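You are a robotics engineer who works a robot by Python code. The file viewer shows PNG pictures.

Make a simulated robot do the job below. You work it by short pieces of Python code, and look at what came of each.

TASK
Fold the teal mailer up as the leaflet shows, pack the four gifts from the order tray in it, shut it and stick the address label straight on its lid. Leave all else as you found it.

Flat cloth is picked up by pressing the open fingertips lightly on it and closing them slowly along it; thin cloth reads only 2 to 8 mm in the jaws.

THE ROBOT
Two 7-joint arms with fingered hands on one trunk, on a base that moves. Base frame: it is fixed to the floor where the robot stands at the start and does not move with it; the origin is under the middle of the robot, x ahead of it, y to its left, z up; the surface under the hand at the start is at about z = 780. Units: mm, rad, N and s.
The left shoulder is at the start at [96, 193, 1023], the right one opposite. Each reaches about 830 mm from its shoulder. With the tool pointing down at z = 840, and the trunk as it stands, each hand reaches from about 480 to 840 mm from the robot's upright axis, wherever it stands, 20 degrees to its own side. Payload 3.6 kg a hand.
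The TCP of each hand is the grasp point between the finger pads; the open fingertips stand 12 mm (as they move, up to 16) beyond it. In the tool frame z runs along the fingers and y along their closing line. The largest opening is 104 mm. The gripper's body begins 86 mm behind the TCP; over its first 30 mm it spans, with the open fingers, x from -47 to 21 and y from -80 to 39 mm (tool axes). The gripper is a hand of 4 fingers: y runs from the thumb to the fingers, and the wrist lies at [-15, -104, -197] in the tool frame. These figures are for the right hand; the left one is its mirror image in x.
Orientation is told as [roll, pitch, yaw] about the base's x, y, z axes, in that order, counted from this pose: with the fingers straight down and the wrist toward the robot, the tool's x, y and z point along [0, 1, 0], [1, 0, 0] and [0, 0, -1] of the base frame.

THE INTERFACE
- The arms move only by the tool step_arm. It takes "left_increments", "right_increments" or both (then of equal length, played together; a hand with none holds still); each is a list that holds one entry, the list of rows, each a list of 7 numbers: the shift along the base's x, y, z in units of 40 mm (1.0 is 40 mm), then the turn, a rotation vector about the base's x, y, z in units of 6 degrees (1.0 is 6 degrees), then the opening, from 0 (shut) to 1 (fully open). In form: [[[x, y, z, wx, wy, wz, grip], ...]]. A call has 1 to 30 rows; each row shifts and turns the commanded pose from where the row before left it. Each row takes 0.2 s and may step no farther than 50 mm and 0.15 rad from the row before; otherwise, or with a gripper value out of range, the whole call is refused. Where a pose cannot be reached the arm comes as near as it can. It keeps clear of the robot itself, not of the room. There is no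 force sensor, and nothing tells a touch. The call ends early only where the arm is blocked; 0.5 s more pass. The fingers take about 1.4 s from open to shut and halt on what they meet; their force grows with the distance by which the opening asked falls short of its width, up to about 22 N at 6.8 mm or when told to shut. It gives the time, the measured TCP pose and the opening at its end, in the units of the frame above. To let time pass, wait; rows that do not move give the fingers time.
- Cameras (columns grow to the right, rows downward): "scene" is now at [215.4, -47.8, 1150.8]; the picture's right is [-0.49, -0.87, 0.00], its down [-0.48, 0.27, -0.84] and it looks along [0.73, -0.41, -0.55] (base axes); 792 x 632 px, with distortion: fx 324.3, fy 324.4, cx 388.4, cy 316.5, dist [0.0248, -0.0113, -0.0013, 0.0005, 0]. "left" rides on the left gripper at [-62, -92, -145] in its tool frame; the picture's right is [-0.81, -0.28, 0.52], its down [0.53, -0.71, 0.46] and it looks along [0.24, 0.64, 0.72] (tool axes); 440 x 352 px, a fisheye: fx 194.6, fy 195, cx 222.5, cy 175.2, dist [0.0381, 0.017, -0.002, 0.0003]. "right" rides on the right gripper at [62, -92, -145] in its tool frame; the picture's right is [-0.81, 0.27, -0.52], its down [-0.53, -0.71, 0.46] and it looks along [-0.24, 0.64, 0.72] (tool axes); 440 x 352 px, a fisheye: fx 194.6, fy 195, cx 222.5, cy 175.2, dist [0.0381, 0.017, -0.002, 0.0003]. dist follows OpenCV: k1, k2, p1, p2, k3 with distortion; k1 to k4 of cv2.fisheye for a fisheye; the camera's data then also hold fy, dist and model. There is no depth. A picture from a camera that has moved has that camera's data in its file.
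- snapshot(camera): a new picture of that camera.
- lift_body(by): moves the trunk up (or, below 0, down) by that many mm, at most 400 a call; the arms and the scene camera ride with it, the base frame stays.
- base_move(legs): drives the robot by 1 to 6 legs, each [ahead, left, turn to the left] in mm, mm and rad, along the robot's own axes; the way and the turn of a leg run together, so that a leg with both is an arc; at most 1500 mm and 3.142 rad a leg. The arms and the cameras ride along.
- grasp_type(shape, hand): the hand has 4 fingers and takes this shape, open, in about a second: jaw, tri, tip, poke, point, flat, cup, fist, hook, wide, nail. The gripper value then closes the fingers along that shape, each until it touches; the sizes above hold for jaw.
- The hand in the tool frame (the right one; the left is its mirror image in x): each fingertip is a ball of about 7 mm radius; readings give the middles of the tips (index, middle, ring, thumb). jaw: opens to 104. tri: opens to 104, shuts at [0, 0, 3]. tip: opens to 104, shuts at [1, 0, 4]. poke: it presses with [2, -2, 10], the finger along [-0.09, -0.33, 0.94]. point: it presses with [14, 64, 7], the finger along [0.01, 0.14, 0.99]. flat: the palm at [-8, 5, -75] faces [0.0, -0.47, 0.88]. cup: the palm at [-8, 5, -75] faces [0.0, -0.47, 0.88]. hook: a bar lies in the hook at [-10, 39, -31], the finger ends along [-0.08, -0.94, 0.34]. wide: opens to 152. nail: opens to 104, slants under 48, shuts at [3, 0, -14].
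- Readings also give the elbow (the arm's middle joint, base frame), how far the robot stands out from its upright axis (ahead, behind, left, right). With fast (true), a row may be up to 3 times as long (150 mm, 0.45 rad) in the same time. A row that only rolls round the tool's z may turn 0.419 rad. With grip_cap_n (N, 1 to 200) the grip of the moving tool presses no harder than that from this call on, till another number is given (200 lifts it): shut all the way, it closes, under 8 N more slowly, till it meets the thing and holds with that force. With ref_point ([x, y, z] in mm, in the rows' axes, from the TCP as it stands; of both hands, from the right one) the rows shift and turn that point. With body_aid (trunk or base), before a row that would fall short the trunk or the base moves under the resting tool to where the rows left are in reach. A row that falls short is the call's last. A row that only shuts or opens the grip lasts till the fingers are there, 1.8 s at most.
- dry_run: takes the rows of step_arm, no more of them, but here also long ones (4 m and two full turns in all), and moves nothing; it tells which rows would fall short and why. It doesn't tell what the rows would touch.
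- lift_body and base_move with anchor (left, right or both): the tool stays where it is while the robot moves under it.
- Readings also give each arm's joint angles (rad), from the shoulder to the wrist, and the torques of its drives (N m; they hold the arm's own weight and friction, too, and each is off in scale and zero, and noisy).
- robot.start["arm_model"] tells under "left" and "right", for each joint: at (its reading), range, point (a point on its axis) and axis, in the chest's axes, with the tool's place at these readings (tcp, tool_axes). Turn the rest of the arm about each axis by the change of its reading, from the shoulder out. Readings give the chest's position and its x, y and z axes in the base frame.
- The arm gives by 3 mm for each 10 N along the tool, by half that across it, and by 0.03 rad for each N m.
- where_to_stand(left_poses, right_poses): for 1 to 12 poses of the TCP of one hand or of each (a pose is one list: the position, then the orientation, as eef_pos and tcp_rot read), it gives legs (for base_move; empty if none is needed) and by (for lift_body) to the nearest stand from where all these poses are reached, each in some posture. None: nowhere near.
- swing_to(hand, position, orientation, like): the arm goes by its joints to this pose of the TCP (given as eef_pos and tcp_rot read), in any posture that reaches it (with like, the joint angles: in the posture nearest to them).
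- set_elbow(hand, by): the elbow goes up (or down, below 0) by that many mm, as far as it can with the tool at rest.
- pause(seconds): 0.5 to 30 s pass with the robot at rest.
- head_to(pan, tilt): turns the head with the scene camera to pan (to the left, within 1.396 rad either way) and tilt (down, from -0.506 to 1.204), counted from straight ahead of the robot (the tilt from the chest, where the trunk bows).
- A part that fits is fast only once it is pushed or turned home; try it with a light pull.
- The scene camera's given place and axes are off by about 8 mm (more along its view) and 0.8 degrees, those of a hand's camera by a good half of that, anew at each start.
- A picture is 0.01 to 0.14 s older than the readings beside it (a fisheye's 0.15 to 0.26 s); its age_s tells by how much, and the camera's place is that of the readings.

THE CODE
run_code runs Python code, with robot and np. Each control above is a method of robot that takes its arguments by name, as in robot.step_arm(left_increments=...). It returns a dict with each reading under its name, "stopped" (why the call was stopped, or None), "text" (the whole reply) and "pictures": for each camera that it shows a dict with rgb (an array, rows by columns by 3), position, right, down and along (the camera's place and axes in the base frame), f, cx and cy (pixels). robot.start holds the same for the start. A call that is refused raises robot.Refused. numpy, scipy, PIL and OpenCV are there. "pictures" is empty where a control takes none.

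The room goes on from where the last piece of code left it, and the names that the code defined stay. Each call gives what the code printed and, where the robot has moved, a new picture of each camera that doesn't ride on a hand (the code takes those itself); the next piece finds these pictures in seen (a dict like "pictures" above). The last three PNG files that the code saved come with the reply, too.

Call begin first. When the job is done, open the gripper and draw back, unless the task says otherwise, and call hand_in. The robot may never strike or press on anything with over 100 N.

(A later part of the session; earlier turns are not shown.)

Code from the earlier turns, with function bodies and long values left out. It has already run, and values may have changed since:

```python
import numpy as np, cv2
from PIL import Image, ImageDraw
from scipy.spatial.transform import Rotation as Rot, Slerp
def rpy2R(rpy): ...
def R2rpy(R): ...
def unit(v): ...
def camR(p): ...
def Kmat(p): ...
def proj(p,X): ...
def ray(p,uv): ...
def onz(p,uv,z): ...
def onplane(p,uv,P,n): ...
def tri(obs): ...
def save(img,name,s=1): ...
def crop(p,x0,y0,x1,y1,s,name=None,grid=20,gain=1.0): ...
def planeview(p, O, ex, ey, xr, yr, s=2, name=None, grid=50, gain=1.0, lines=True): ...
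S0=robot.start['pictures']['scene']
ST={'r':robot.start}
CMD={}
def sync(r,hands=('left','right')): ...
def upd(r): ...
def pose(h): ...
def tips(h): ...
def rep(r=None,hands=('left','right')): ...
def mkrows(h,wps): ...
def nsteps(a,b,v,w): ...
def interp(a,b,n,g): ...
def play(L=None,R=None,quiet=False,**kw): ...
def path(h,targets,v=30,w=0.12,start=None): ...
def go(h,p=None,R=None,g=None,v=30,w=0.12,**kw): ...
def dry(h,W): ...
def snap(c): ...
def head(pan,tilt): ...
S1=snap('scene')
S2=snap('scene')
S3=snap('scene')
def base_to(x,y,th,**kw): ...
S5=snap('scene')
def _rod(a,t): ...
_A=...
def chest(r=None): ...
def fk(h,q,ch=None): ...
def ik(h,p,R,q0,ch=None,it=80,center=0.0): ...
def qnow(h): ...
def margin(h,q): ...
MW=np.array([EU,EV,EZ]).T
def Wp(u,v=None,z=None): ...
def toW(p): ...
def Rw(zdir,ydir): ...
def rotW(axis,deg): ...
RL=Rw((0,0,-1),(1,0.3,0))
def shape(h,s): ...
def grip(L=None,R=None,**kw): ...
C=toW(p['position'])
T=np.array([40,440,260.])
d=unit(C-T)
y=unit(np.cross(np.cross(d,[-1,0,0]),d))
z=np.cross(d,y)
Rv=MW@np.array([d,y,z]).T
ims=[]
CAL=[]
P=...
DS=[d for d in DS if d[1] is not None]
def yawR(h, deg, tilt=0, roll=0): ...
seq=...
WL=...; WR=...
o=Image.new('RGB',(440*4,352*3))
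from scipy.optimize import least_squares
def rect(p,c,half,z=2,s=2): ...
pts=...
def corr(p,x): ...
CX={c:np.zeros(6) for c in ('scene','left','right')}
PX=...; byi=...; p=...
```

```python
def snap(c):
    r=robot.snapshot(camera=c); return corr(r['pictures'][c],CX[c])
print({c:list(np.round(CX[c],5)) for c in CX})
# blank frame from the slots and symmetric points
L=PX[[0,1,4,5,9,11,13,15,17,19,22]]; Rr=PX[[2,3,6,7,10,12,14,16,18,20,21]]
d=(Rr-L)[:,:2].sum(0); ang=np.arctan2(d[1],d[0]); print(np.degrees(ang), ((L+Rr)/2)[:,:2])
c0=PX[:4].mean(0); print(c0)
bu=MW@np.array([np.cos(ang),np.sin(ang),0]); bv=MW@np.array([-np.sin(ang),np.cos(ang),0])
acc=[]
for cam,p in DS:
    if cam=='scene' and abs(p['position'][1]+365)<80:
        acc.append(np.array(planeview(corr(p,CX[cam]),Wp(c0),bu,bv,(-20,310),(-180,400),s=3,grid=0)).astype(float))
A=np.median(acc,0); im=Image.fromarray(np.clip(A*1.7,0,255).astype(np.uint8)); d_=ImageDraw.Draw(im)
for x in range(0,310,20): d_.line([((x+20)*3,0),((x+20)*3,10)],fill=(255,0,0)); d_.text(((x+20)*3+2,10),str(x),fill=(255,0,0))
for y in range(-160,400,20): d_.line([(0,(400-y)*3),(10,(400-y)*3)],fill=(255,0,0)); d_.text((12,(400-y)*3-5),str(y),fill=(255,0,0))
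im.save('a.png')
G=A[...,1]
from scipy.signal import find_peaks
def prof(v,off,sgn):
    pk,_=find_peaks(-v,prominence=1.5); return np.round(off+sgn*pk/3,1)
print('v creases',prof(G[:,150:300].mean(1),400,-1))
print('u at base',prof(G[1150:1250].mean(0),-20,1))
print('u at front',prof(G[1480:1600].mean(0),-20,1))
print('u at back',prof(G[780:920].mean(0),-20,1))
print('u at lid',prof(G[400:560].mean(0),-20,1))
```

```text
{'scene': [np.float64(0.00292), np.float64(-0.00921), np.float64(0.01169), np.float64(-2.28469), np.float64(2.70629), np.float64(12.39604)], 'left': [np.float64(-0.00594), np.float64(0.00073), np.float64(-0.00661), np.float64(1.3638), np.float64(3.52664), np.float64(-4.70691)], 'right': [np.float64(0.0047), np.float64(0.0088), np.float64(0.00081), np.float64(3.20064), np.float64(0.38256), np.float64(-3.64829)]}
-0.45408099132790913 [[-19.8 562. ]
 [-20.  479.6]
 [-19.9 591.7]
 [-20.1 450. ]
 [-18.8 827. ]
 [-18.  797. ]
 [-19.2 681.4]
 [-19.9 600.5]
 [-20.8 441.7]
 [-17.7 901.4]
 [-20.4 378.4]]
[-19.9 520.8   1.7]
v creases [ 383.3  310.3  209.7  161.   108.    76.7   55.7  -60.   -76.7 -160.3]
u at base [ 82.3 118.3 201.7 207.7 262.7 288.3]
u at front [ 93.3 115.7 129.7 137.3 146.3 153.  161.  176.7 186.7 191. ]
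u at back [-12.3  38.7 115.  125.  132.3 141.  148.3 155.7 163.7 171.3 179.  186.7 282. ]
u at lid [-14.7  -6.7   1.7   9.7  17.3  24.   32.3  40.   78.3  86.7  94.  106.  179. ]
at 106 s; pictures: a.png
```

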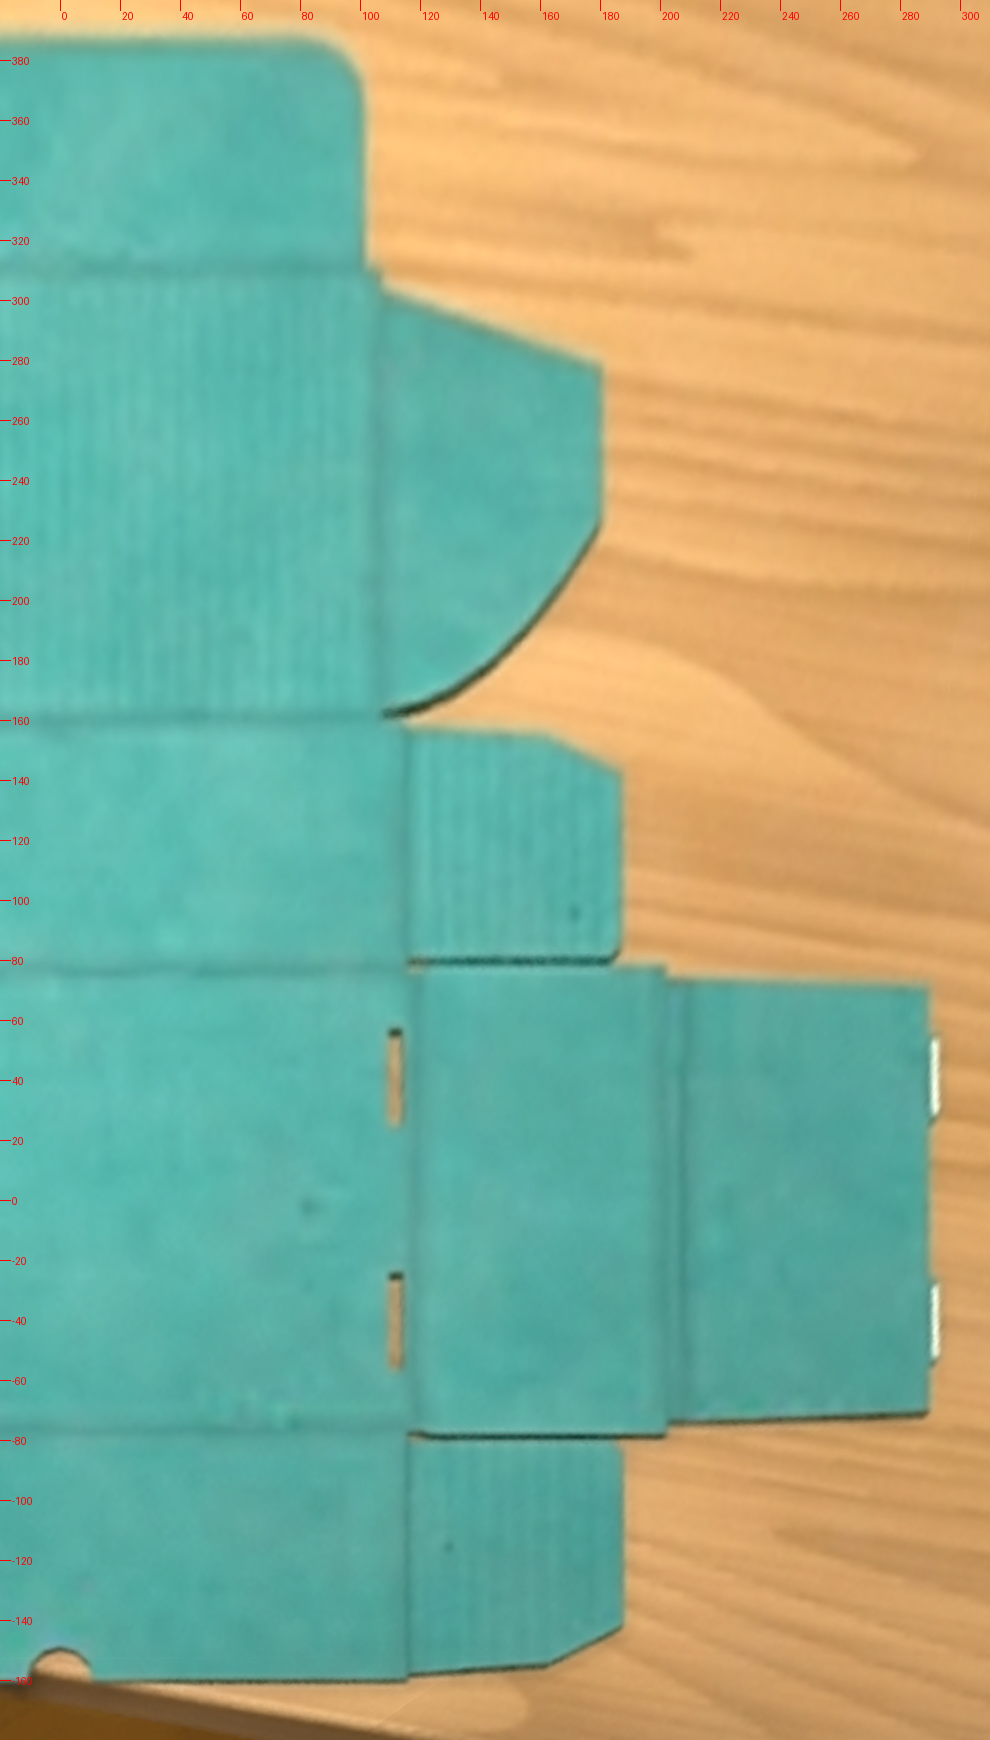

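```python
print(P.shape if hasattr(P,'shape') else None)
Pc=np.array([435.7,-463.2,1039.5]); Rc=Rv
names=[('jaw',1),('jaw',0.4),('jaw',0),('nail',0.3),('nail',0),('poke',1),('point',1),('flat',1),('tip',0)]
ims=[]
for (s,g),(p,tp) in zip(names,CAL):
    im=planeview(corr(p,CX['scene']),Pc+Rc[:,0]*5,-Rc[:,1],-Rc[:,2],(-110,90),(-20,130),s=3,grid=20,gain=1.6,lines=True)
    d_=ImageDraw.Draw(im)
    for t in (tp-Pc)@Rc:
        X=(-t[1]+110)*3; Y=(130+t[2])*3; d_.ellipse([X-21,Y-21,X+21,Y+21],outline=(255,0,0))
    d_.text((200,20),f'{s} {g}',fill=(255,0,0)); ims.append(im)
o=Image.new('RGB',(1800,1350))
for i,im in enumerate(ims): o.paste(im,((i%3)*600,(i//3)*450))
o.save('a.png')
```

```text
(3,)
at 106 s; pictures: a.png
```

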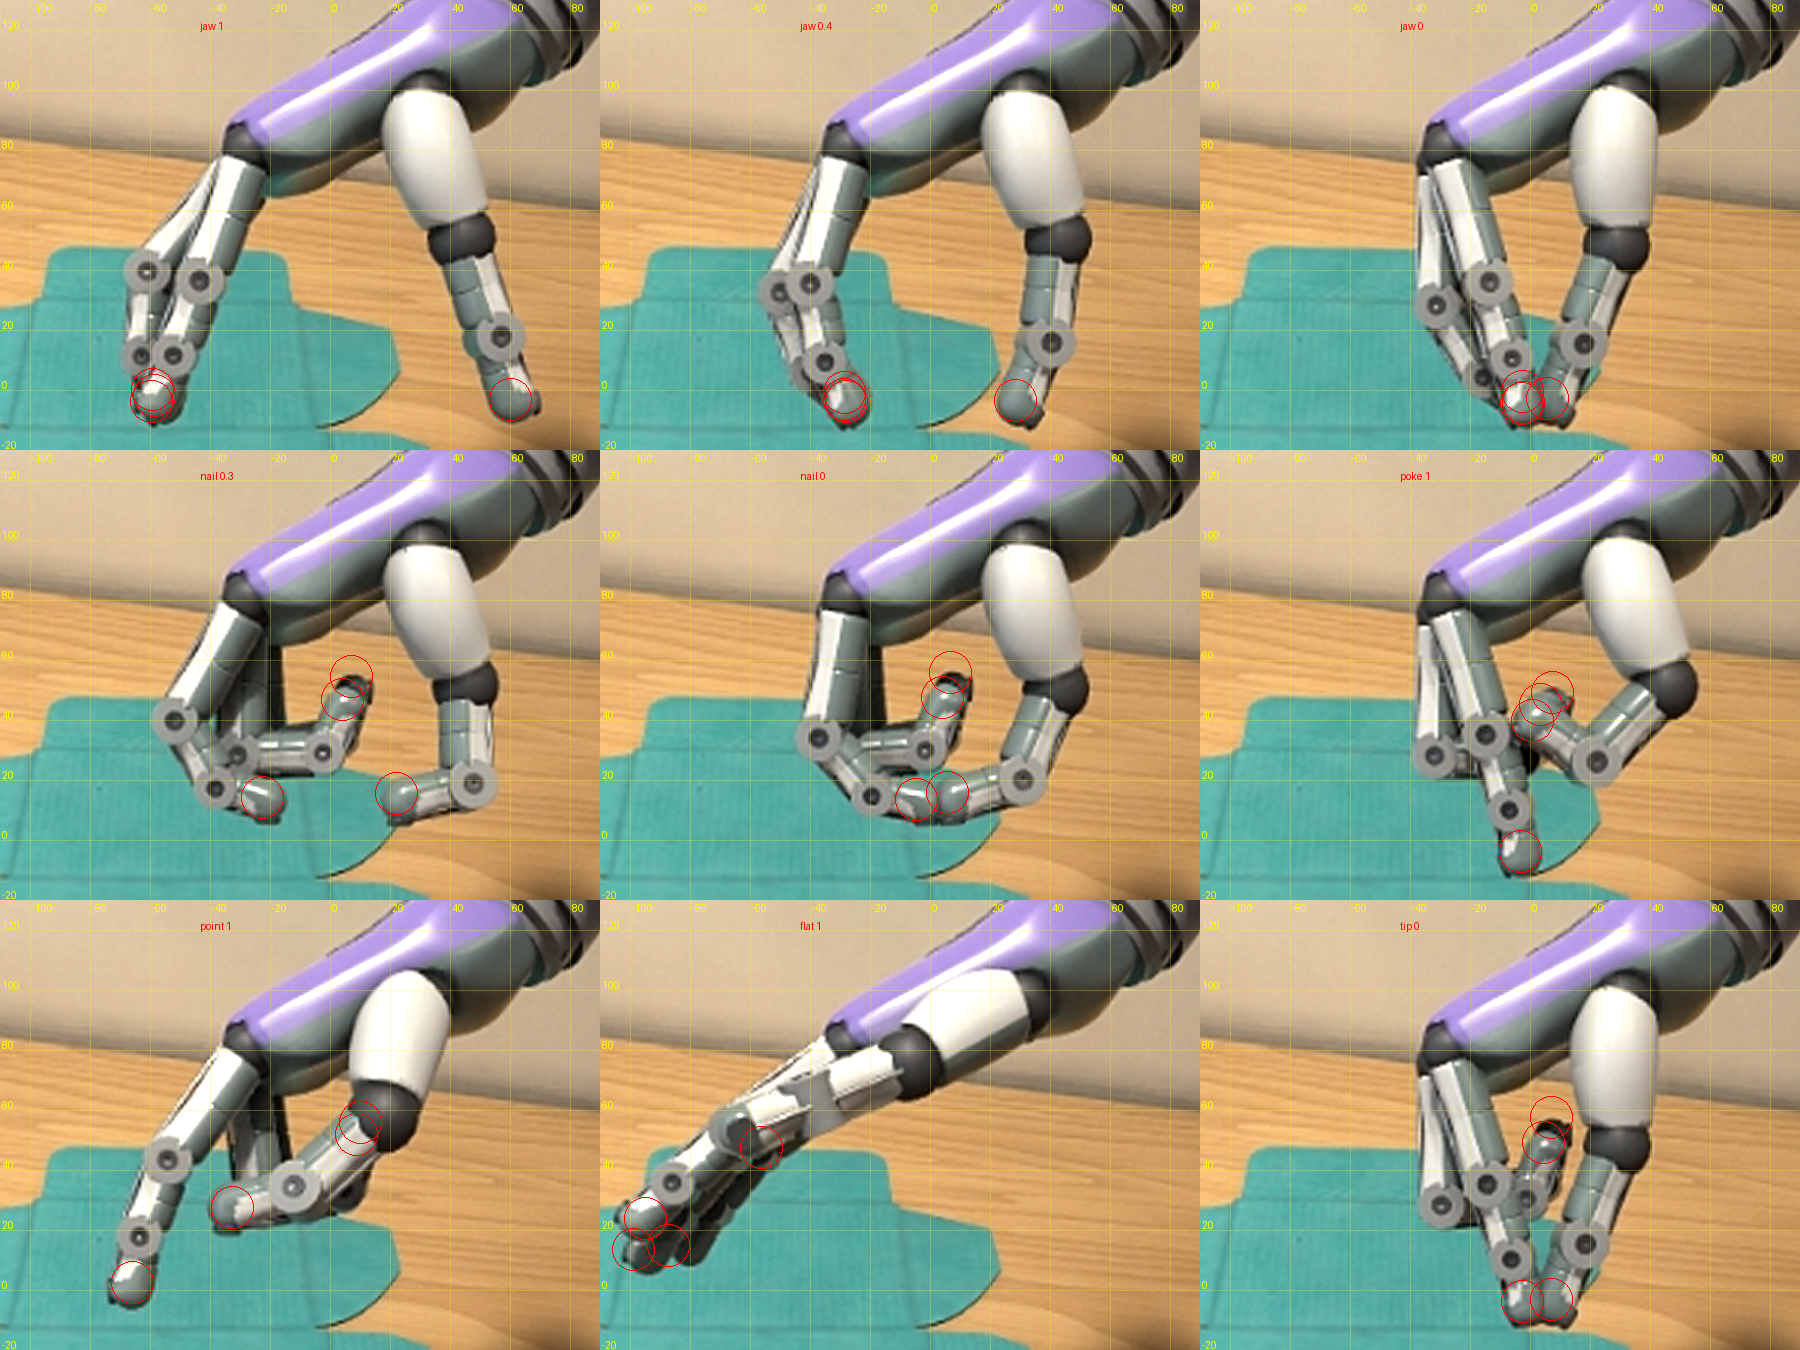

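```python
lib4 = r'''
BOX=dict(u=-19.9,v=520.8,yaw=-0.45)
ANG=dict(F=0,B=0,FL=0,FR=0,BL=0,BR=0,SL=0,SR=0,IL=0,IR=0,LID=0,DL=0,DR=0,T=0)
def MB(b=None):
    b=b or BOX; return MW@Rot.from_euler('z',b['yaw'],degrees=True).as_matrix()
def Bp(x,y=None,z=None,b=None):
    b=b or BOX; a=np.array(x if y is None else [x,y,z],float); return Wp(b['u'],b['v'],0)+a@MB(b).T
def toB(p,b=None):
    b=b or BOX; return (np.array(p)-Wp(b['u'],b['v'],0))@MB(b)
def Rb(zdir,ydir):
    z=unit(zdir); y=np.array(ydir,float); y=unit(y-z*(y@z)); return MB()@np.array([np.cross(y,z),y,z]).T
def rotB(axis,deg): return Rot.from_rotvec(MB()@unit(axis)*np.radians(deg)).as_matrix()
def _H(pt,ax,deg):
    T=np.eye(4); R=Rot.from_rotvec(np.array(ax,float)*np.radians(deg)).as_matrix(); pt=np.array([pt[0],pt[1],1.0]); T[:3,:3]=R; T[:3,3]=pt-R@pt; return T
def panelT(A=None):
    a=dict(ANG); a.update(A or {}); T={'base':np.eye(4)}
    T['F']=_H((0,-76.7),(-1,0,0),a['F']); T['B']=_H((0,76.7),(1,0,0),a['B'])
    T['LID']=T['B']@_H((0,160.5),(1,0,0),a['LID']); T['T']=T['LID']@_H((0,310.3),(1,0,0),a['T'])
    for s,n in ((1,'R'),(-1,'L')):
        ax=(0,-s,0)
        T['F'+n]=T['F']@_H((s*115.4,0),ax,a['F'+n]); T['B'+n]=T['B']@_H((s*115.4,0),ax,a['B'+n])
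        T['S'+n]=_H((s*118.3,0),ax,a['S'+n]); T['P'+n]=T['S'+n]@_H((s*201.7,0),ax,a['I'+n]/2); T['I'+n]=T['P'+n]@_H((s*207.7,0),ax,a['I'+n]/2)
        T['D'+n]=T['LID']@_H((s*106,0),ax,a['D'+n])
    return T
POLY={'base':[(-118.3,-76.7),(118.3,-76.7),(118.3,76.7),(-118.3,76.7)],'F':[(-115.4,-76.7),(115.4,-76.7),(115.4,-160),(-115.4,-160)],'B':[(-115.4,76.7),(115.4,76.7),(115.4,160.5),(-115.4,160.5)],
 'LID':[(-106,160.5),(106,160.5),(106,310.3),(-106,310.3)],'T':[(-101.5,310.3),(101.5,310.3),(101.5,368),(96,381),(84,386),(-84,386),(-96,381),(-101.5,368)]}
for s,n in ((1,'R'),(-1,'L')):
    ear=[(115.4,80),(184,80),(187.5,84),(187.5,143),(163,155),(115.4,157.5)]
    POLY['F'+n]=[(s*x,-y) for x,y in ear]; POLY['B'+n]=[(s*x,y) for x,y in ear]
    POLY['S'+n]=[(s*x,y) for x,y in [(118.3,-78),(201.7,-78),(201.7,78),(118.3,78)]]
    POLY['P'+n]=[(s*x,y) for x,y in [(201.7,-73.5),(207.7,-73.5),(207.7,73.5),(201.7,73.5)]]
    POLY['I'+n]=[(s*x,y) for x,y in [(207.7,-73.5),(289.5,-71.5),(289.5,71.5),(207.7,73.5)]]
    POLY['D'+n]=[(s*x,y) for x,y in [(106,162),(125,167),(145,180),(163,200),(180.5,226),(180.5,278),(106,303)]]
def ppt(name,x,y,n=0,A=None,T=None):
    T=T or panelT(A); return (T[name]@np.array([x,y,1.0+n,1]))[:3]
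def polys(A=None):
    T=panelT(A); return {k:np.array([(T[k]@np.array([x,y,1.,1]))[:3] for x,y in v]) for k,v in POLY.items()}
def overlay(p,name=None,A=None,box=None,s=2,win=None,gain=1.5,extra=None,b=None,only=None):
    H,Wd=p['rgb'].shape[:2]; x0,y0,x1,y1=win or (0,0,Wd,H)
    im=crop(p,x0,y0,x1,y1,s,gain=gain,grid=40); d=ImageDraw.Draw(im,'RGBA')
    for k,v in polys(A).items():
        if only and k not in only: continue
        pts=np.concatenate([np.linspace(v[i],v[(i+1)%len(v)],6) for i in range(len(v))])
        uv=(proj(p,Bp(pts,b=b))-[x0-.5,y0-.5])*s; d.line([tuple(u) for u in uv],fill=(255,40,40,170),width=1)
    if extra is not None:
        for u in (proj(p,extra)-[x0-.5,y0-.5])*s: d.ellipse([u[0]-3,u[1]-3,u[0]+3,u[1]+3],outline=(255,255,0))
    if name: im.save(name)
    return im
# hand skeleton (right hand), y,z per joint
_cur=[(31,-28),(2,-29),(-4,-47)]
SK={('jaw',1.0):[[(44,-36),(52,-12),(58,2.5)],[(61,-40),(63,-11),(59,4)],[(55,-38),(59,-13),(59,0)],[(-44,-50),(-57,-18),(-60,2.5)]],
('jaw',0.4):[[(40,-36),(35,-10),(28,4)],[(50,-32),(41,-6),(28,4)],[(46,-34),(39,-9),(28,1)],[(-43,-50),(-40,-16),(-29,3)]],
('jaw',0.0):[[(13,-36),(7,-11),(4,4)],[(31,-28),(16,-4),(4,4)],[(27,-31),(14,-8),(4,0.5)],[(-29,-48),(-18,-15),(-7,3)]],
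('nail',1.0):[[(44,-36),(52,-12),(56,2.5)],_cur,_cur,[(-44,-50),(-55,-18),(-57,2.5)]],
('nail',0.45):[[(57,-44),(46,-18),(30,-13)],_cur,_cur,[(-48,-52),(-55,-20),(-30,-15)]],
('nail',0.3):[[(52,-40),(39,-17),(22,-14)],_cur,_cur,[(-45,-51),(-48,-19),(-22,-16)]],
('nail',0.0):[[(37,-34),(20,-15),(4.5,-13.5)],_cur,_cur,[(-42,-50),(-31,-20),(-6,-16)]],
('poke',1.0):[[(15,-35),(7,-10),(3,4)],_cur,_cur,[(-45,-52),(-22,-26),(0,-40)]],
('point',1.0):[[(55,-44),(63,-17),(64,0)],[(22,-30),(-5,-33),(-9,-52)],[(20,-33),(-5,-36),(-9,-56)],[(-17,-58),(12,-35),(33,-27)]],
('flat',1.0):[[(66,-54),(86,-36),(95,-22)],[(68,-50),(90,-29),(102,-15)],[(62,-52),(84,-30),(93,-19)],[(5,-75),(36,-61),(56,-47)]]}
for g in (1.0,0.4,0.0): SK[('tip',g)]=[SK[('jaw',g)][0],_cur,_cur,SK[('jaw',g)][3]]
def skel(shape,g):
    gs=sorted(k[1] for k in SK if k[0]==shape)
    if len(gs)==1: return np.array(SK[(shape,gs[0])],float)
    g=min(max(g,gs[0]),gs[-1]); i=max(0,min(np.searchsorted(gs,g)-1,len(gs)-2)); t=(g-gs[i])/(gs[i+1]-gs[i])
    return (1-t)*np.array(SK[(shape,gs[i])],float)+t*np.array(SK[(shape,gs[i+1])],float)
def spheres(h,shape,g=1.0):
    S=skel(shape,g); out=[]; nm=[]
    base=[(12,29,-80),(-9,31,-78),(-29,27,-80),(8,-30,-98)]
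    tx={'jaw':[6,-11,-27,0],'tip':[1,-9,-25,0],'nail':[2,-9,-25,1],'poke':[2,-9,-25,12],'point':[14,-10,-25,18],'flat':[11,-10,-31,41]}[shape]
    for f,fn in enumerate(['index','middle','ring','thumb']):
        ch=[np.array(base[f],float)]+[np.array([base[f][0]+(tx[f]-base[f][0])*w,*S[f][j]]) for j,w in enumerate((0.55,0.85,1))]
        rr=[9,8.5,7.5,7] if f<3 else [15,12,8.5,7]
        for j in range(3):
            for t in np.linspace(0,1,5)[:-1]: out.append([*(ch[j]+(ch[j+1]-ch[j])*t),rr[j]+(rr[j+1]-rr[j])*t]); nm.append(fn+str(j))
        out.append([*ch[3],7]); nm.append(fn+'_tip')
    for x in (8,-12,-32):
        for t in np.linspace(0,1,6): out.append([x,15-65*t,-84-36*t,14+4*t]); nm.append('palm')
    for c,r,n in [((-15,-60,-138),38,'flange'),((-15,-80,-165),38,'flange'),((-15,-104,-197),52,'wrist'),((66,-100,-155),24,'cam'),((35,-85,-150),12,'cam')]: out.append([*c,r]); nm.append(n)
    out=np.array(out)
    if h=='left': out[:,0]*=-1
    return out,nm
def _pd(P,v):
    # distance of points to planar convex polygon v
    n=unit(np.cross(v[1]-v[0],v[2]-v[1])); dn=(P-v[0])@n; ins=np.ones(len(P),bool); de=np.full(len(P),1e9)
    for i in range(len(v)):
        a,b=v[i],v[(i+1)%len(v)]; e=b-a
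        ins&=((P-a)@np.cross(n,e))>=0
        t=np.clip((P-a)@e/(e@e),0,1); de=np.minimum(de,np.linalg.norm(P-a-t[:,None]*e,axis=1))
    return np.where(ins,np.abs(dn),de)
TE=(np.array([-19.9,362.5]),unit([0.172,0.985]))  # table front edge in W
def clear(h,p,R,shape,g=1.0,A=None,lim=4,skip=()):
    S,nm=spheres(h,shape,g); Pw=p+S[:,:3]@R.T; P=toB(Pw); res={}
    D={k:_pd(P,v)-S[:,3]-1 for k,v in polys(A).items() if k not in skip}
    w=toW(Pw); e=-((w[:,:2]-TE[0])@TE[1])
    D['table']=np.hypot(np.maximum(e,0),np.maximum(np.maximum(w[:,2],-40-w[:,2]),0))+np.minimum(0,np.maximum(e,w[:,2]))-S[:,3]
    for k,d in D.items():
        i=int(np.argmin(d))
        if d[i]<lim: res[k]=(nm[i],round(float(d[i]),1))
    return res
def handclear(a,b):
    Sa,_=spheres(a[0],a[3],a[4]); Sb,_=spheres(b[0],b[3],b[4]); Pa=a[1]+Sa[:,:3]@a[2].T; Pb=b[1]+Sb[:,:3]@b[2].T
    return float((np.linalg.norm(Pa[:,None]-Pb[None],axis=2)-Sa[:,3:]-Sb[:,3]).min())
def at(R,tp,X): return np.array(X)-R@np.array(tp,float)
def tipT(h,i=0): return np.array(ST['r'][h+'_fingertips'][i],float)
def handR(h,yaw,tilt=0,roll=0):
    # box frame; tool down, y forward; tilt>0 leans the fingers forward; yaw>0 turns toward the body's middle; roll about the heading
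    s=1 if h=='right' else -1
    return rotB((0,0,1),s*yaw)@rotB((0,1,0),s*roll)@rotB((1,0,0),tilt)@Rb((0,0,-1),(0,1,0))
def dryok(h,W):
    out=[]
    step=max(1,int(np.ceil(len(W)/30))); W2=W[step-1::step]
    if W2[-1] is not W[-1]: W2=W2[:29]+[W[-1]]
    t=dry(h,W2); return t.split('\n')[0] if 'every row' in t else t
def pol(r,a,n): # point at radius r along a panel raised by a degrees, n off its outer face: (outward, up)
    a=np.radians(a); return np.array([r*np.cos(a)+n*np.sin(a),1+r*np.sin(a)-n*np.cos(a)])
'''
open('lib4.py','w').write(lib4); exec(lib4)
p=snap('scene'); 
e=toW(onz(p,[[100,378],[240,400],[520,442],[700,472]],780)); print(e)
overlay(p,'a.png',win=(160,170,620,460),s=3,extra=Wp(np.array([[*(TE[0]+t*np.array([0.985,-0.172])),0] for t in range(-300,300,40)])))
```

```text
[[-453.9  433.     0. ]
 [-228.5  393.8    0. ]
 [ 164.   329.7    0. ]
 [ 376.4  291.6    0. ]]
at 108 s; pictures: a.png
```

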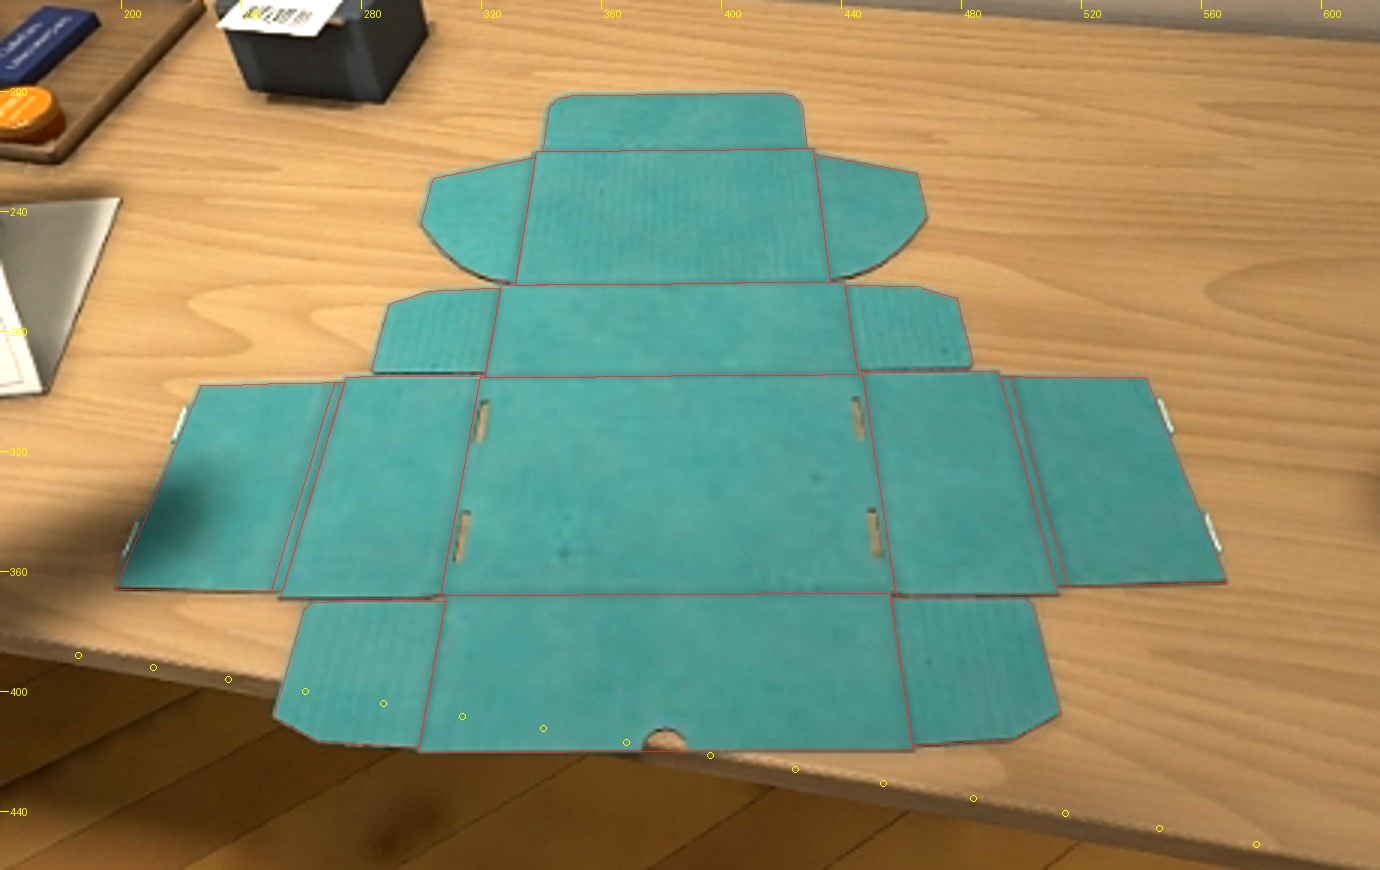

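```python
shape('left','point')
RH=handR('right',80)
pH=Bp(30,25,11)
WR=path('right',[(pH+[0,0,110],RH),(pH,RH)])
print(dryok('right',WR))
tl=tipT('left'); print(tl)
for yaw,tilt in [(35,35),(45,35),(45,25),(30,25)]:
    RLf=handR('left',yaw,tilt)
    pts=[Bp(-130,-200,60),Bp(-130,-200,-25),Bp(-102,-152,-20)]+[Bp(-102,-76.7-pol(74,a,10)[0],pol(74,a,10)[1]) for a in range(0,121,15)]
    WL=path('left',[(at(RLf,tl,X),RLf) for X in pts])
    print(yaw,tilt,dryok('left',WL))
    print([clear('left',at(RLf,tl,X),RLf,'point',A={'F':a}) for X,a in zip(pts[2:],[0]+list(range(0,121,15)))])
    print(handclear(('left',WL[-1][0],RLf,'point',1),('right',pH,RH,'jaw',1)))
print(clear('right',pH,RH,'jaw',A={'F':125}))
```

```text
right hand would fall short: row 14, 16, 17 (row 14: joint 1, 2 at its end (1 is at the shoulder); short by 9.0 mm and 0.0 rad; another posture of the arm reaches the last pose; with body_aid the robot looks for a place from which the rows are in reach)
right fingertips at the last pose, as now bent (base frame): [[565.0, -397.0, 789.0], [581.0, -404.0, 788.0], [595.0, -410.0, 792.0], [525.0, -509.0, 790.0]]
[-13.3  64.8  -0.2]
35 35 every row is in reach
[{'F': ('index1', -1.8), 'FL': ('index1', 1.2)}, {'F': ('index2', -7.8), 'FL': ('index2', -0.3), 'table': ('index_tip', 3.3)}, {'F': ('index2', -5.6), 'FL': ('index2', 0.7)}, {'F': ('index2', -2.7), 'FL': ('index2', 2.7)}, {'F': ('index2', 0.4)}, {'F': ('index_tip', 3.0)}, {'F': ('index_tip', 3.0)}, {'F': ('index_tip', 2.8)}, {'F': ('index_tip', 2.7)}, {'F': ('index_tip', 2.4)}]
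100.36540161744233
45 35 every row is in reach
[{'F': ('index1', -3.2), 'FL': ('index1', -1.0)}, {'F': ('index2', -7.8), 'FL': ('index2', -1.9), 'table': ('index_tip', 3.3)}, {'F': ('index2', -6.6), 'FL': ('index2', -1.2)}, {'F': ('index2', -3.4), 'FL': ('index2', 0.8)}, {'F': ('index2', -0.3), 'FL': ('index2', 3.5)}, {'F': ('index2', 2.6)}, {'F': ('index_tip', 3.0)}, {'F': ('index_tip', 2.9)}, {'F': ('index_tip', 2.7)}, {'F': ('index_tip', 2.4)}]
100.49919154165727
45 25 every row is in reach
[{'F': ('index1', -6.7), 'FL': ('index1', -2.8)}, {'F': ('index2', -7.7), 'FL': ('ring1', -1.6), 'table': ('index_tip', 3.4)}, {'F': ('index2', -7.4), 'FL': ('index2', -0.0)}, {'F': ('index2', -5.1), 'FL': ('index2', 1.2)}, {'F': ('index2', -2.1), 'FL': ('index2', 3.3)}, {'F': ('index2', 1.0)}, {'F': ('index_tip', 3.1)}, {'F': ('index_tip', 2.9)}, {'F': ('index_tip', 2.8)}, {'F': ('index_tip', 2.6)}]
100.61689901528655
30 25 left hand would fall short: row 6, 7, 8, 9, 10, 11 (row 6: joint 4 at its end (1 is at the shoulder); short by 9.0 mm and 0.017 rad; another posture of the arm reaches the last pose; with body_aid the robot looks for a place from which the rows are in reach)
left fingertips at the last pose, as now bent (base frame): [[506.0, -310.0, 850.0], [458.0, -234.0, 867.0], [465.0, -220.0, 872.0], [474.0, -295.0, 859.0]]
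[{'F': ('index1', -4.8), 'FL': ('index1', 0.6)}, {'F': ('index2', -7.7), 'FL': ('index2', 1.9), 'table': ('index_tip', 3.3)}, {'F': ('index2', -7.2), 'FL': ('index2', 2.1)}, {'F': ('index2', -4.4), 'FL': ('index2', 3.4)}, {'F': ('index2', -1.2)}, {'F': ('index2', 2.0)}, {'F': ('index_tip', 3.0)}, {'F': ('index_tip', 2.9)}, {'F': ('index_tip', 2.7)}, {'F': ('index_tip', 2.5)}]
100.40669917257783
{'base': ('middle_tip', -2.0), 'table': ('middle_tip', 0.0)}
at 112 s; pictures: scene
```

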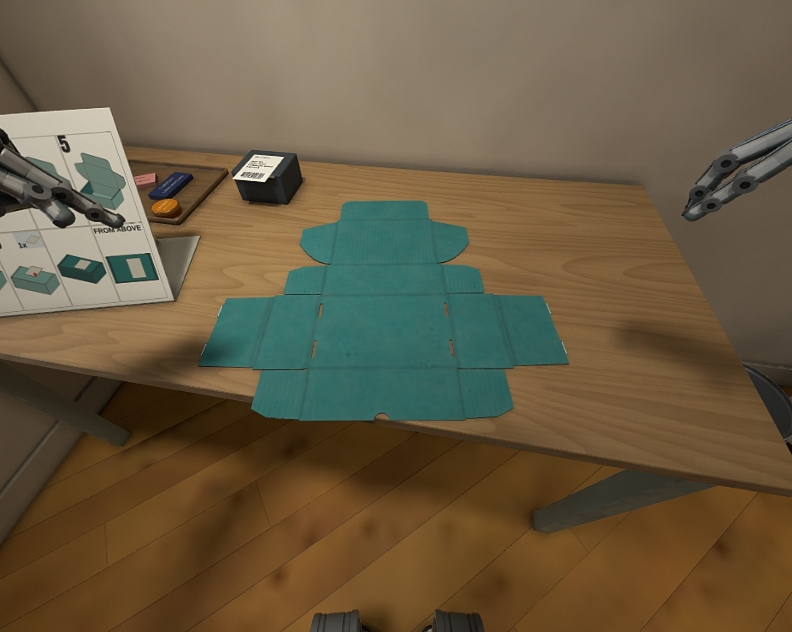

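```python
np.set_printoptions(precision=2,suppress=True,linewidth=180)
print(qnow('right'),toW(ST['r']['right_elbow'])); print(qnow('left'),toW(ST['r']['left_elbow']))
print(_A['right']['rg'].T)
rng=np.random.default_rng(0)
def sols(h,p,R,n=30,ch=None):
    rg=_A[h]['rg']; out=[]
    for k in range(n):
        q0=qnow(h) if k==0 else rng.uniform(rg[:,0],rg[:,1])
        q,e,er,P=ik(h,p,R,q0,ch=ch,center=0.1)
        if e<1 and er<0.5 and not any(np.abs(q-o[0]).max()<0.35 for o in out): out.append((q,margin(h,q),toW(P[3])))
    return sorted(out,key=lambda o:-o[1])
for o in sols('right',pH,RH): print(o)
print(dry('right',WR))
```

```text
[-0.51  1.6   1.37  1.92  2.   -1.29 -0.47] [501.45 112.03 368.  ]
[ 2.11  1.53 -1.24  1.95  1.97 -1.3  -0.43] [-505.19  113.88  362.3 ]
[[-1.15 -0.4  -2.57  0.03 -2.86 -2.01 -3.  ]
 [ 2.97  2.57  2.57  2.51  2.86  2.01  3.  ]]
(array([ 1.68,  0.52, -1.39,  1.41,  1.59, -0.94, -0.65]), 0.9173798636383979, array([318.12, 337.31, 242.68]))
(array([ 2.03,  0.49, -1.94,  1.41, -1.1 ,  0.62,  2.38]), 0.6232732969679127, array([311.17, 361.34, 322.93]))
(array([ 1.2 ,  0.17, -0.47,  1.41,  0.95, -1.53, -0.84]), 0.4815191538367849, array([228.5 , 287.32, 127.55]))
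(array([ 1.18,  0.12, -0.4 ,  1.41, -2.26,  1.57,  2.27]), 0.4366343996736439, array([215.43, 283.7 , 122.32]))
(array([ 2.15,  0.43, -2.15,  1.41,  2.3 , -0.51, -0.9 ]), 0.4197515269732097, array([297.7 , 368.38, 352.31]))
(array([ 2.28,  0.33, -2.39,  1.41, -0.37,  0.41,  1.93]), 0.17342933443318875, array([271.76, 375.01, 386.44]))
right hand would fall short: row 14, 16, 17 (row 14: joint 1, 2 at its end (1 is at the shoulder); short by 9.0 mm and 0.0 rad; another posture of the arm reaches the last pose; with body_aid the robot looks for a place from which the rows are in reach)
right fingertips at the last pose, as now bent (base frame): [[565.0, -397.0, 789.0], [581.0, -404.0, 788.0], [595.0, -410.0, 792.0], [525.0, -509.0, 790.0]]
at 112 s; pictures: scene
```

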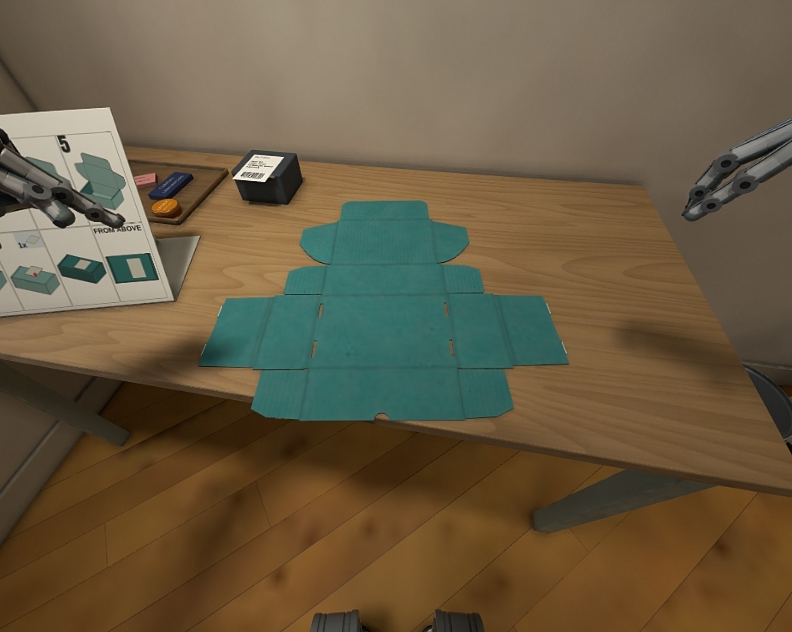

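```python
def swing(h,p,R,like):
    r=upd(robot.swing_to(hand=h,position=[float(x) for x in p],orientation=[float(x) for x in R2rpy(R)],like=[float(x) for x in like]))
    CMD[h]=(np.array(p,float),R); rep(r,(h,)); print(qnow(h),toW(r[h+'_elbow']))
    if r.get('stopped'): sync(r,(h,))
    return r
pS=Wp(230,480,240); RS=handR('right',60)
q,e,er,P=ik('right',pS,RS,[1.9,0.9,-1.3,1.8,1.7,-1.2,-0.5],center=0.1); print(q,e,er,toW(P[3]))
swing('right',pS,RS,q)
WR=path('right',[(pH+[0,0,110],RH),(pH,RH)])
print(dryok('right',WR))
```

```text
[ 1.95  1.22 -1.11  1.89  1.85 -1.28 -0.37] 6.39993962874426e-06 3.1401785021442838e-06 [472.79 206.71 346.22]
right p [ 437.3 -654.5 1019.6] err [-0.83  0.37 -0.4 ] rerr [ 0.28  0.05 -0.19] w 103.7
[ 1.88  1.21 -1.03  1.89  1.83 -1.31 -0.36] [470.6  209.72 342.3 ]
every row is in reach
at 117 s; pictures: scene
```

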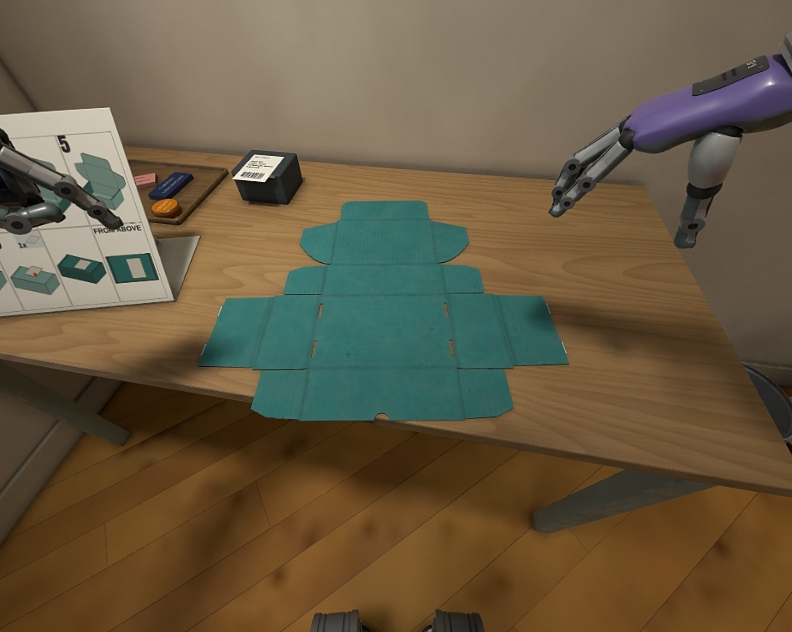

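```python
def mv(h,targets,v=30,w=0.12,check=True,**kw):
    W=path(h,targets,v,w)
    if check:
        t=dryok(h,W)
        if 'every row' not in t: raise RuntimeError(t)
    return play(**{('L' if h=='left' else 'R'):W},**kw)
def show(h):
    r=ST['r']; print(h,'tcp',toB(pose(h)[0]),'cmd',toB(CMD[h][0]),'tipsB',toB(tips(h)).round(1).tolist(),'tq',np.array(r[h+'_joint torques']))
mv('right',[(pH+[0,0,110],RH),(Bp(30,25,24),RH)]); show('right')
for z in (17,14,12,10,8):
    mv('right',[(Bp(30,25,z),RH)],v=3,quiet=True); show('right')
```

```text
right p [ 549.6 -454.5  803.2] err [ 0.94 -0.51 -0.8 ] rerr [-0.02 -0.05  0.15] w 103.7
right tcp [30.29 26.03 23.2 ] cmd [30. 25. 24.] tipsB [[-29.3, 30.0, 20.4], [-25.6, 47.1, 19.9], [-23.5, 63.1, 22.9], [88.8, 15.4, 21.6]] tq [13.15  1.4   9.74  2.17  0.31  0.42 -0.05]
right tcp [30.16 25.69 18.1 ] cmd [30. 25. 17.] tipsB [[-29.4, 29.8, 15.4], [-25.7, 46.9, 14.8], [-23.5, 62.9, 17.8], [88.7, 14.8, 16.4]] tq [12.81  0.2   9.72  1.96  0.34  0.42 -0.08]
right tcp [29.36 25.62 14.4 ] cmd [30. 25. 14.] tipsB [[-30.2, 29.7, 11.7], [-26.5, 46.9, 11.2], [-24.3, 62.8, 14.2], [87.9, 14.8, 12.7]] tq [12.3   1.36  9.53  2.2   0.38  0.38 -0.1 ]
right tcp [30.59 25.59 14.5 ] cmd [30. 25. 12.] tipsB [[-29.0, 29.8, 11.9], [-25.8, 46.4, 11.0], [-23.0, 62.8, 14.4], [89.1, 14.7, 12.7]] tq [11.83  0.42  8.82  1.77  0.31  0.28 -0.1 ]
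right tcp [30.36 25.74 14.  ] cmd [30. 25. 10.] tipsB [[-29.3, 29.9, 11.7], [-26.1, 46.6, 10.9], [-23.2, 63.0, 14.3], [88.8, 14.8, 11.9]] tq [10.75  1.07  7.52  1.79  0.13  0.17 -0.09]
right tcp [29.83 26.24 12.9 ] cmd [30. 25.  8.] tipsB [[-29.8, 30.4, 11.1], [-26.0, 46.0, 9.9], [-23.8, 63.4, 13.8], [88.3, 15.4, 10.2]] tq [ 9.98  1.21  5.91  1.1  -0.14  0.04 -0.12]
at 122 s; pictures: scene
```

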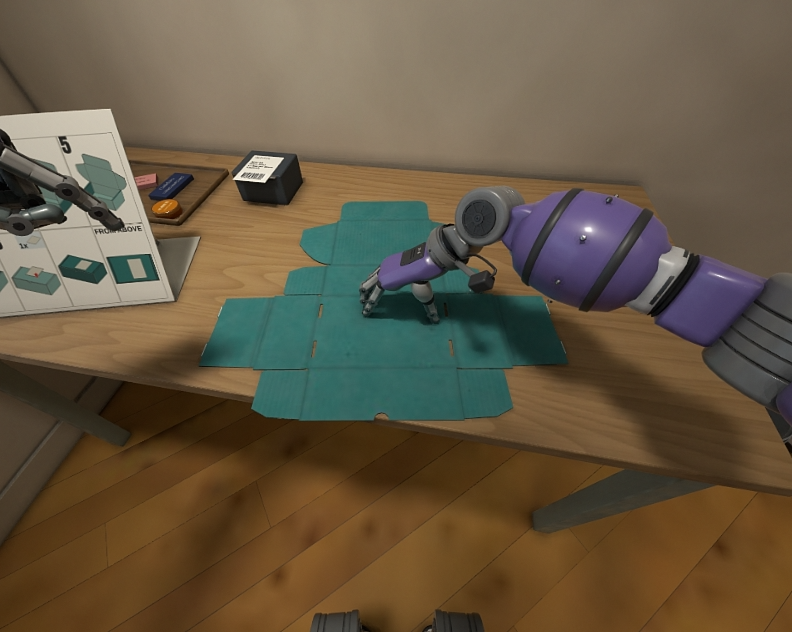

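```python
head(0.05,1.0)
RLf=handR('left',35,40); tl=tipT('left')
pts=[Bp(-150,-200,80),Bp(-125,-195,-25),Bp(-100,-153,-24)]
mv('left',[(at(RLf,tl,X),RLf) for X in pts[:2]],v=25)
mv('left',[(at(RLf,tl,pts[2]),RLf)],v=10); show('left')
p=snap('scene'); overlay(p,'a.png',win=(160,130,620,460),s=3)
save(snap('left')['rgb'],'b.png',2)
```

```text
left p [ 345.2 -211.4  713.7] err [-1.31 -2.49 -0.87] rerr [-0.11 -0.04 -0.17] w 0.2
left p [ 380.2 -244.3  716.7] err [-1.82 -1.79  1.13] rerr [-0.17  0.03 -0.24] w 0.2
left tcp [-137.69 -185.3   -63.3 ] cmd [-139.84 -183.92  -64.43] tipsB [[-97.8, -154.6, -22.7], [-170.3, -214.7, -24.5], [-185.4, -209.2, -21.4], [-120.2, -190.5, -22.7]] tq [-1.93  3.66  1.84  5.9   0.59  0.06  0.06]
at 130 s; pictures: scene, a.png, b.png
```

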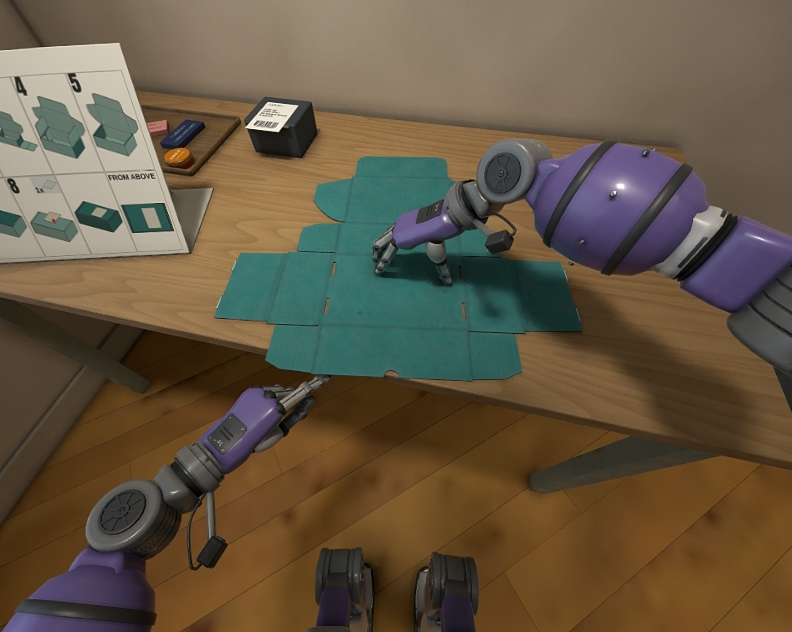

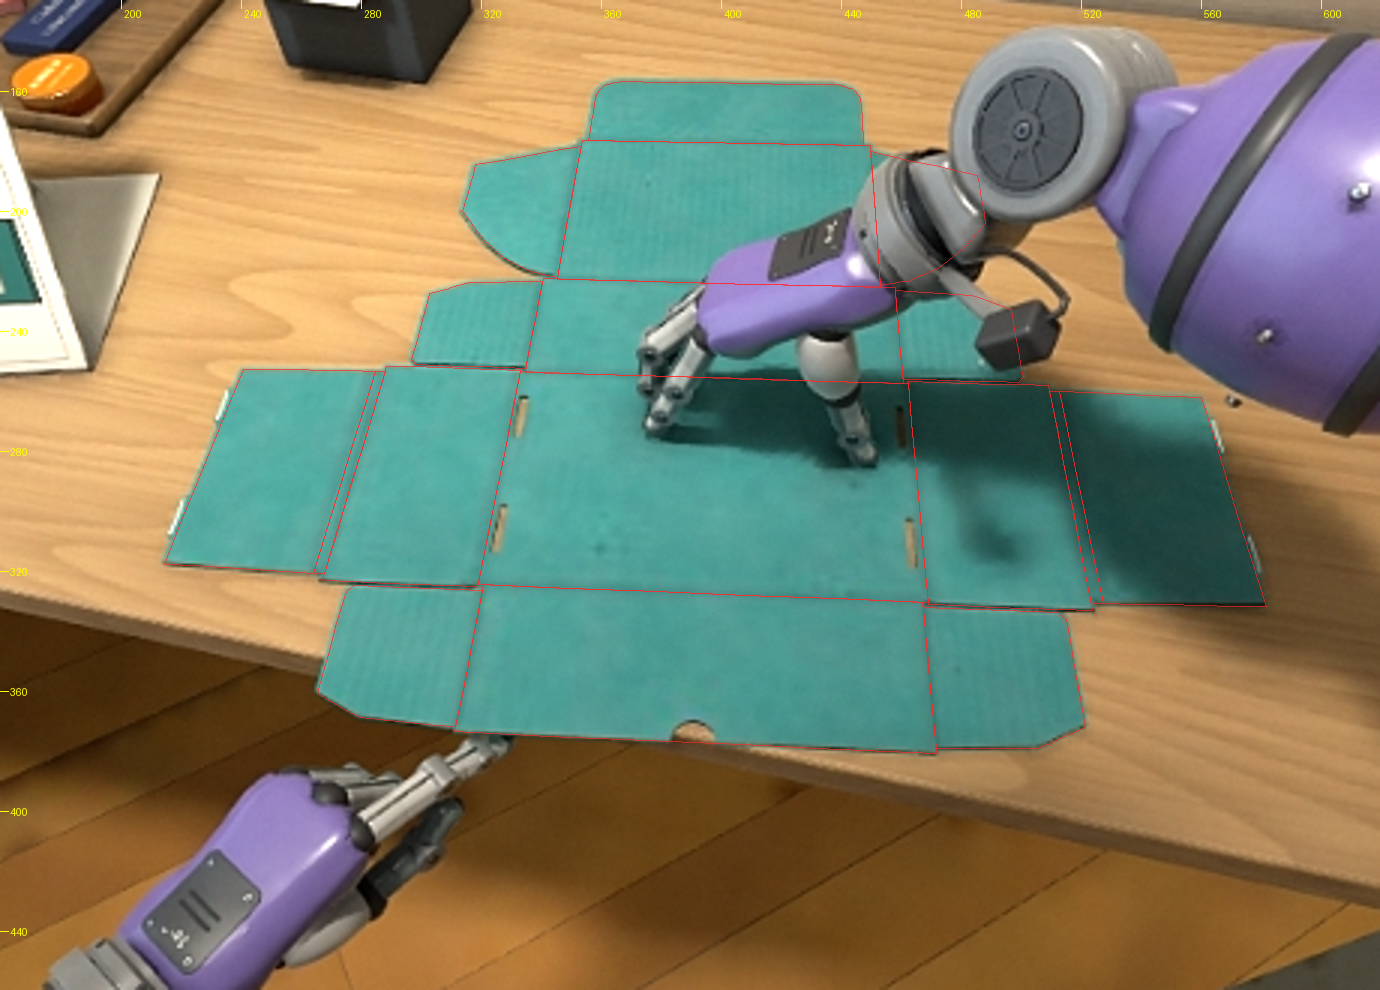

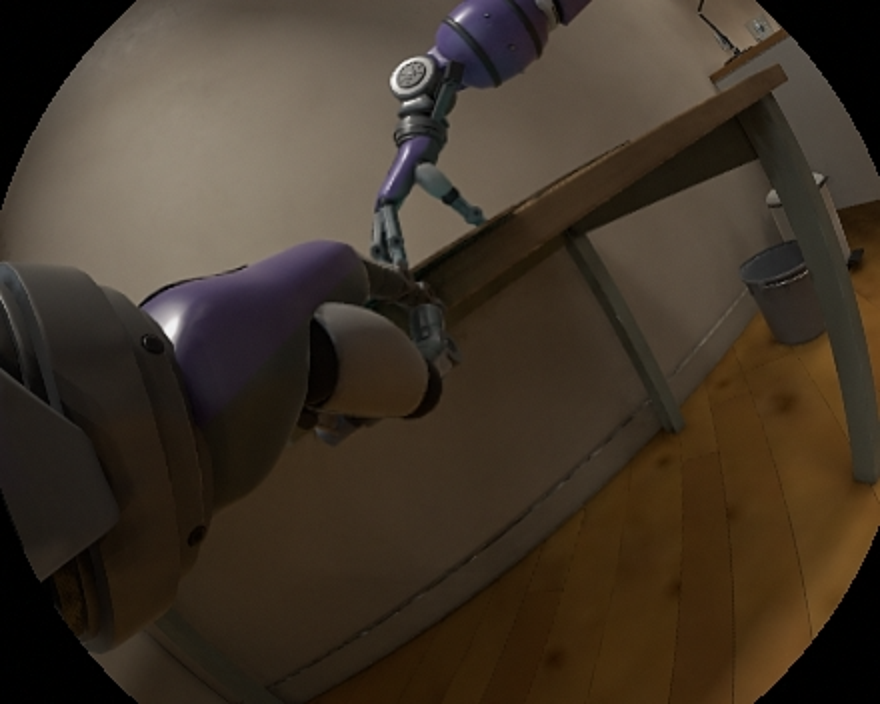

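```python
def fw(a,r=68,n=9,x=-100): 
    o=pol(r,a,n); return Bp(x,-76.7-o[0],o[1])
tl=tipT('left')
pts=[Bp(-102,-152,0),Bp(-100,-149,13)]+[fw(a) for a in range(25,91,5)]
mv('left',[(at(RLf,tl,X),RLf) for X in pts],v=7); show('left'); show('right')
ANG['F']=90
p=snap('scene'); overlay(p,'a.png',win=(160,130,620,460),s=3)
save(snap('right')['rgb'],'b.png',2)
```

```text
left p [ 446.1 -259.2  809.2] err [-1.58 -1.95  0.63] rerr [ 0.19  0.06 -0.4 ] w 96.1
left tcp [-137.59 -117.74   29.2 ] cmd [-139.84 -116.62   28.57] tipsB [[-97.4, -87.0, 69.5], [-170.1, -146.9, 68.3], [-185.2, -141.4, 71.4], [-119.8, -122.9, 69.7]] tq [3.84 5.43 3.3  6.13 0.77 1.54 0.13]
right tcp [27.5  27.97 14.7 ] cmd [30. 25.  8.] tipsB [[-32.1, 32.4, 12.7], [-28.9, 50.0, 11.9], [-26.0, 65.4, 15.5], [85.0, 16.8, 12.9]] tq [ 7.1   2.25  2.63  0.87 -0.01 -1.02 -0.14]
at 136 s; pictures: scene, a.png, b.png
```

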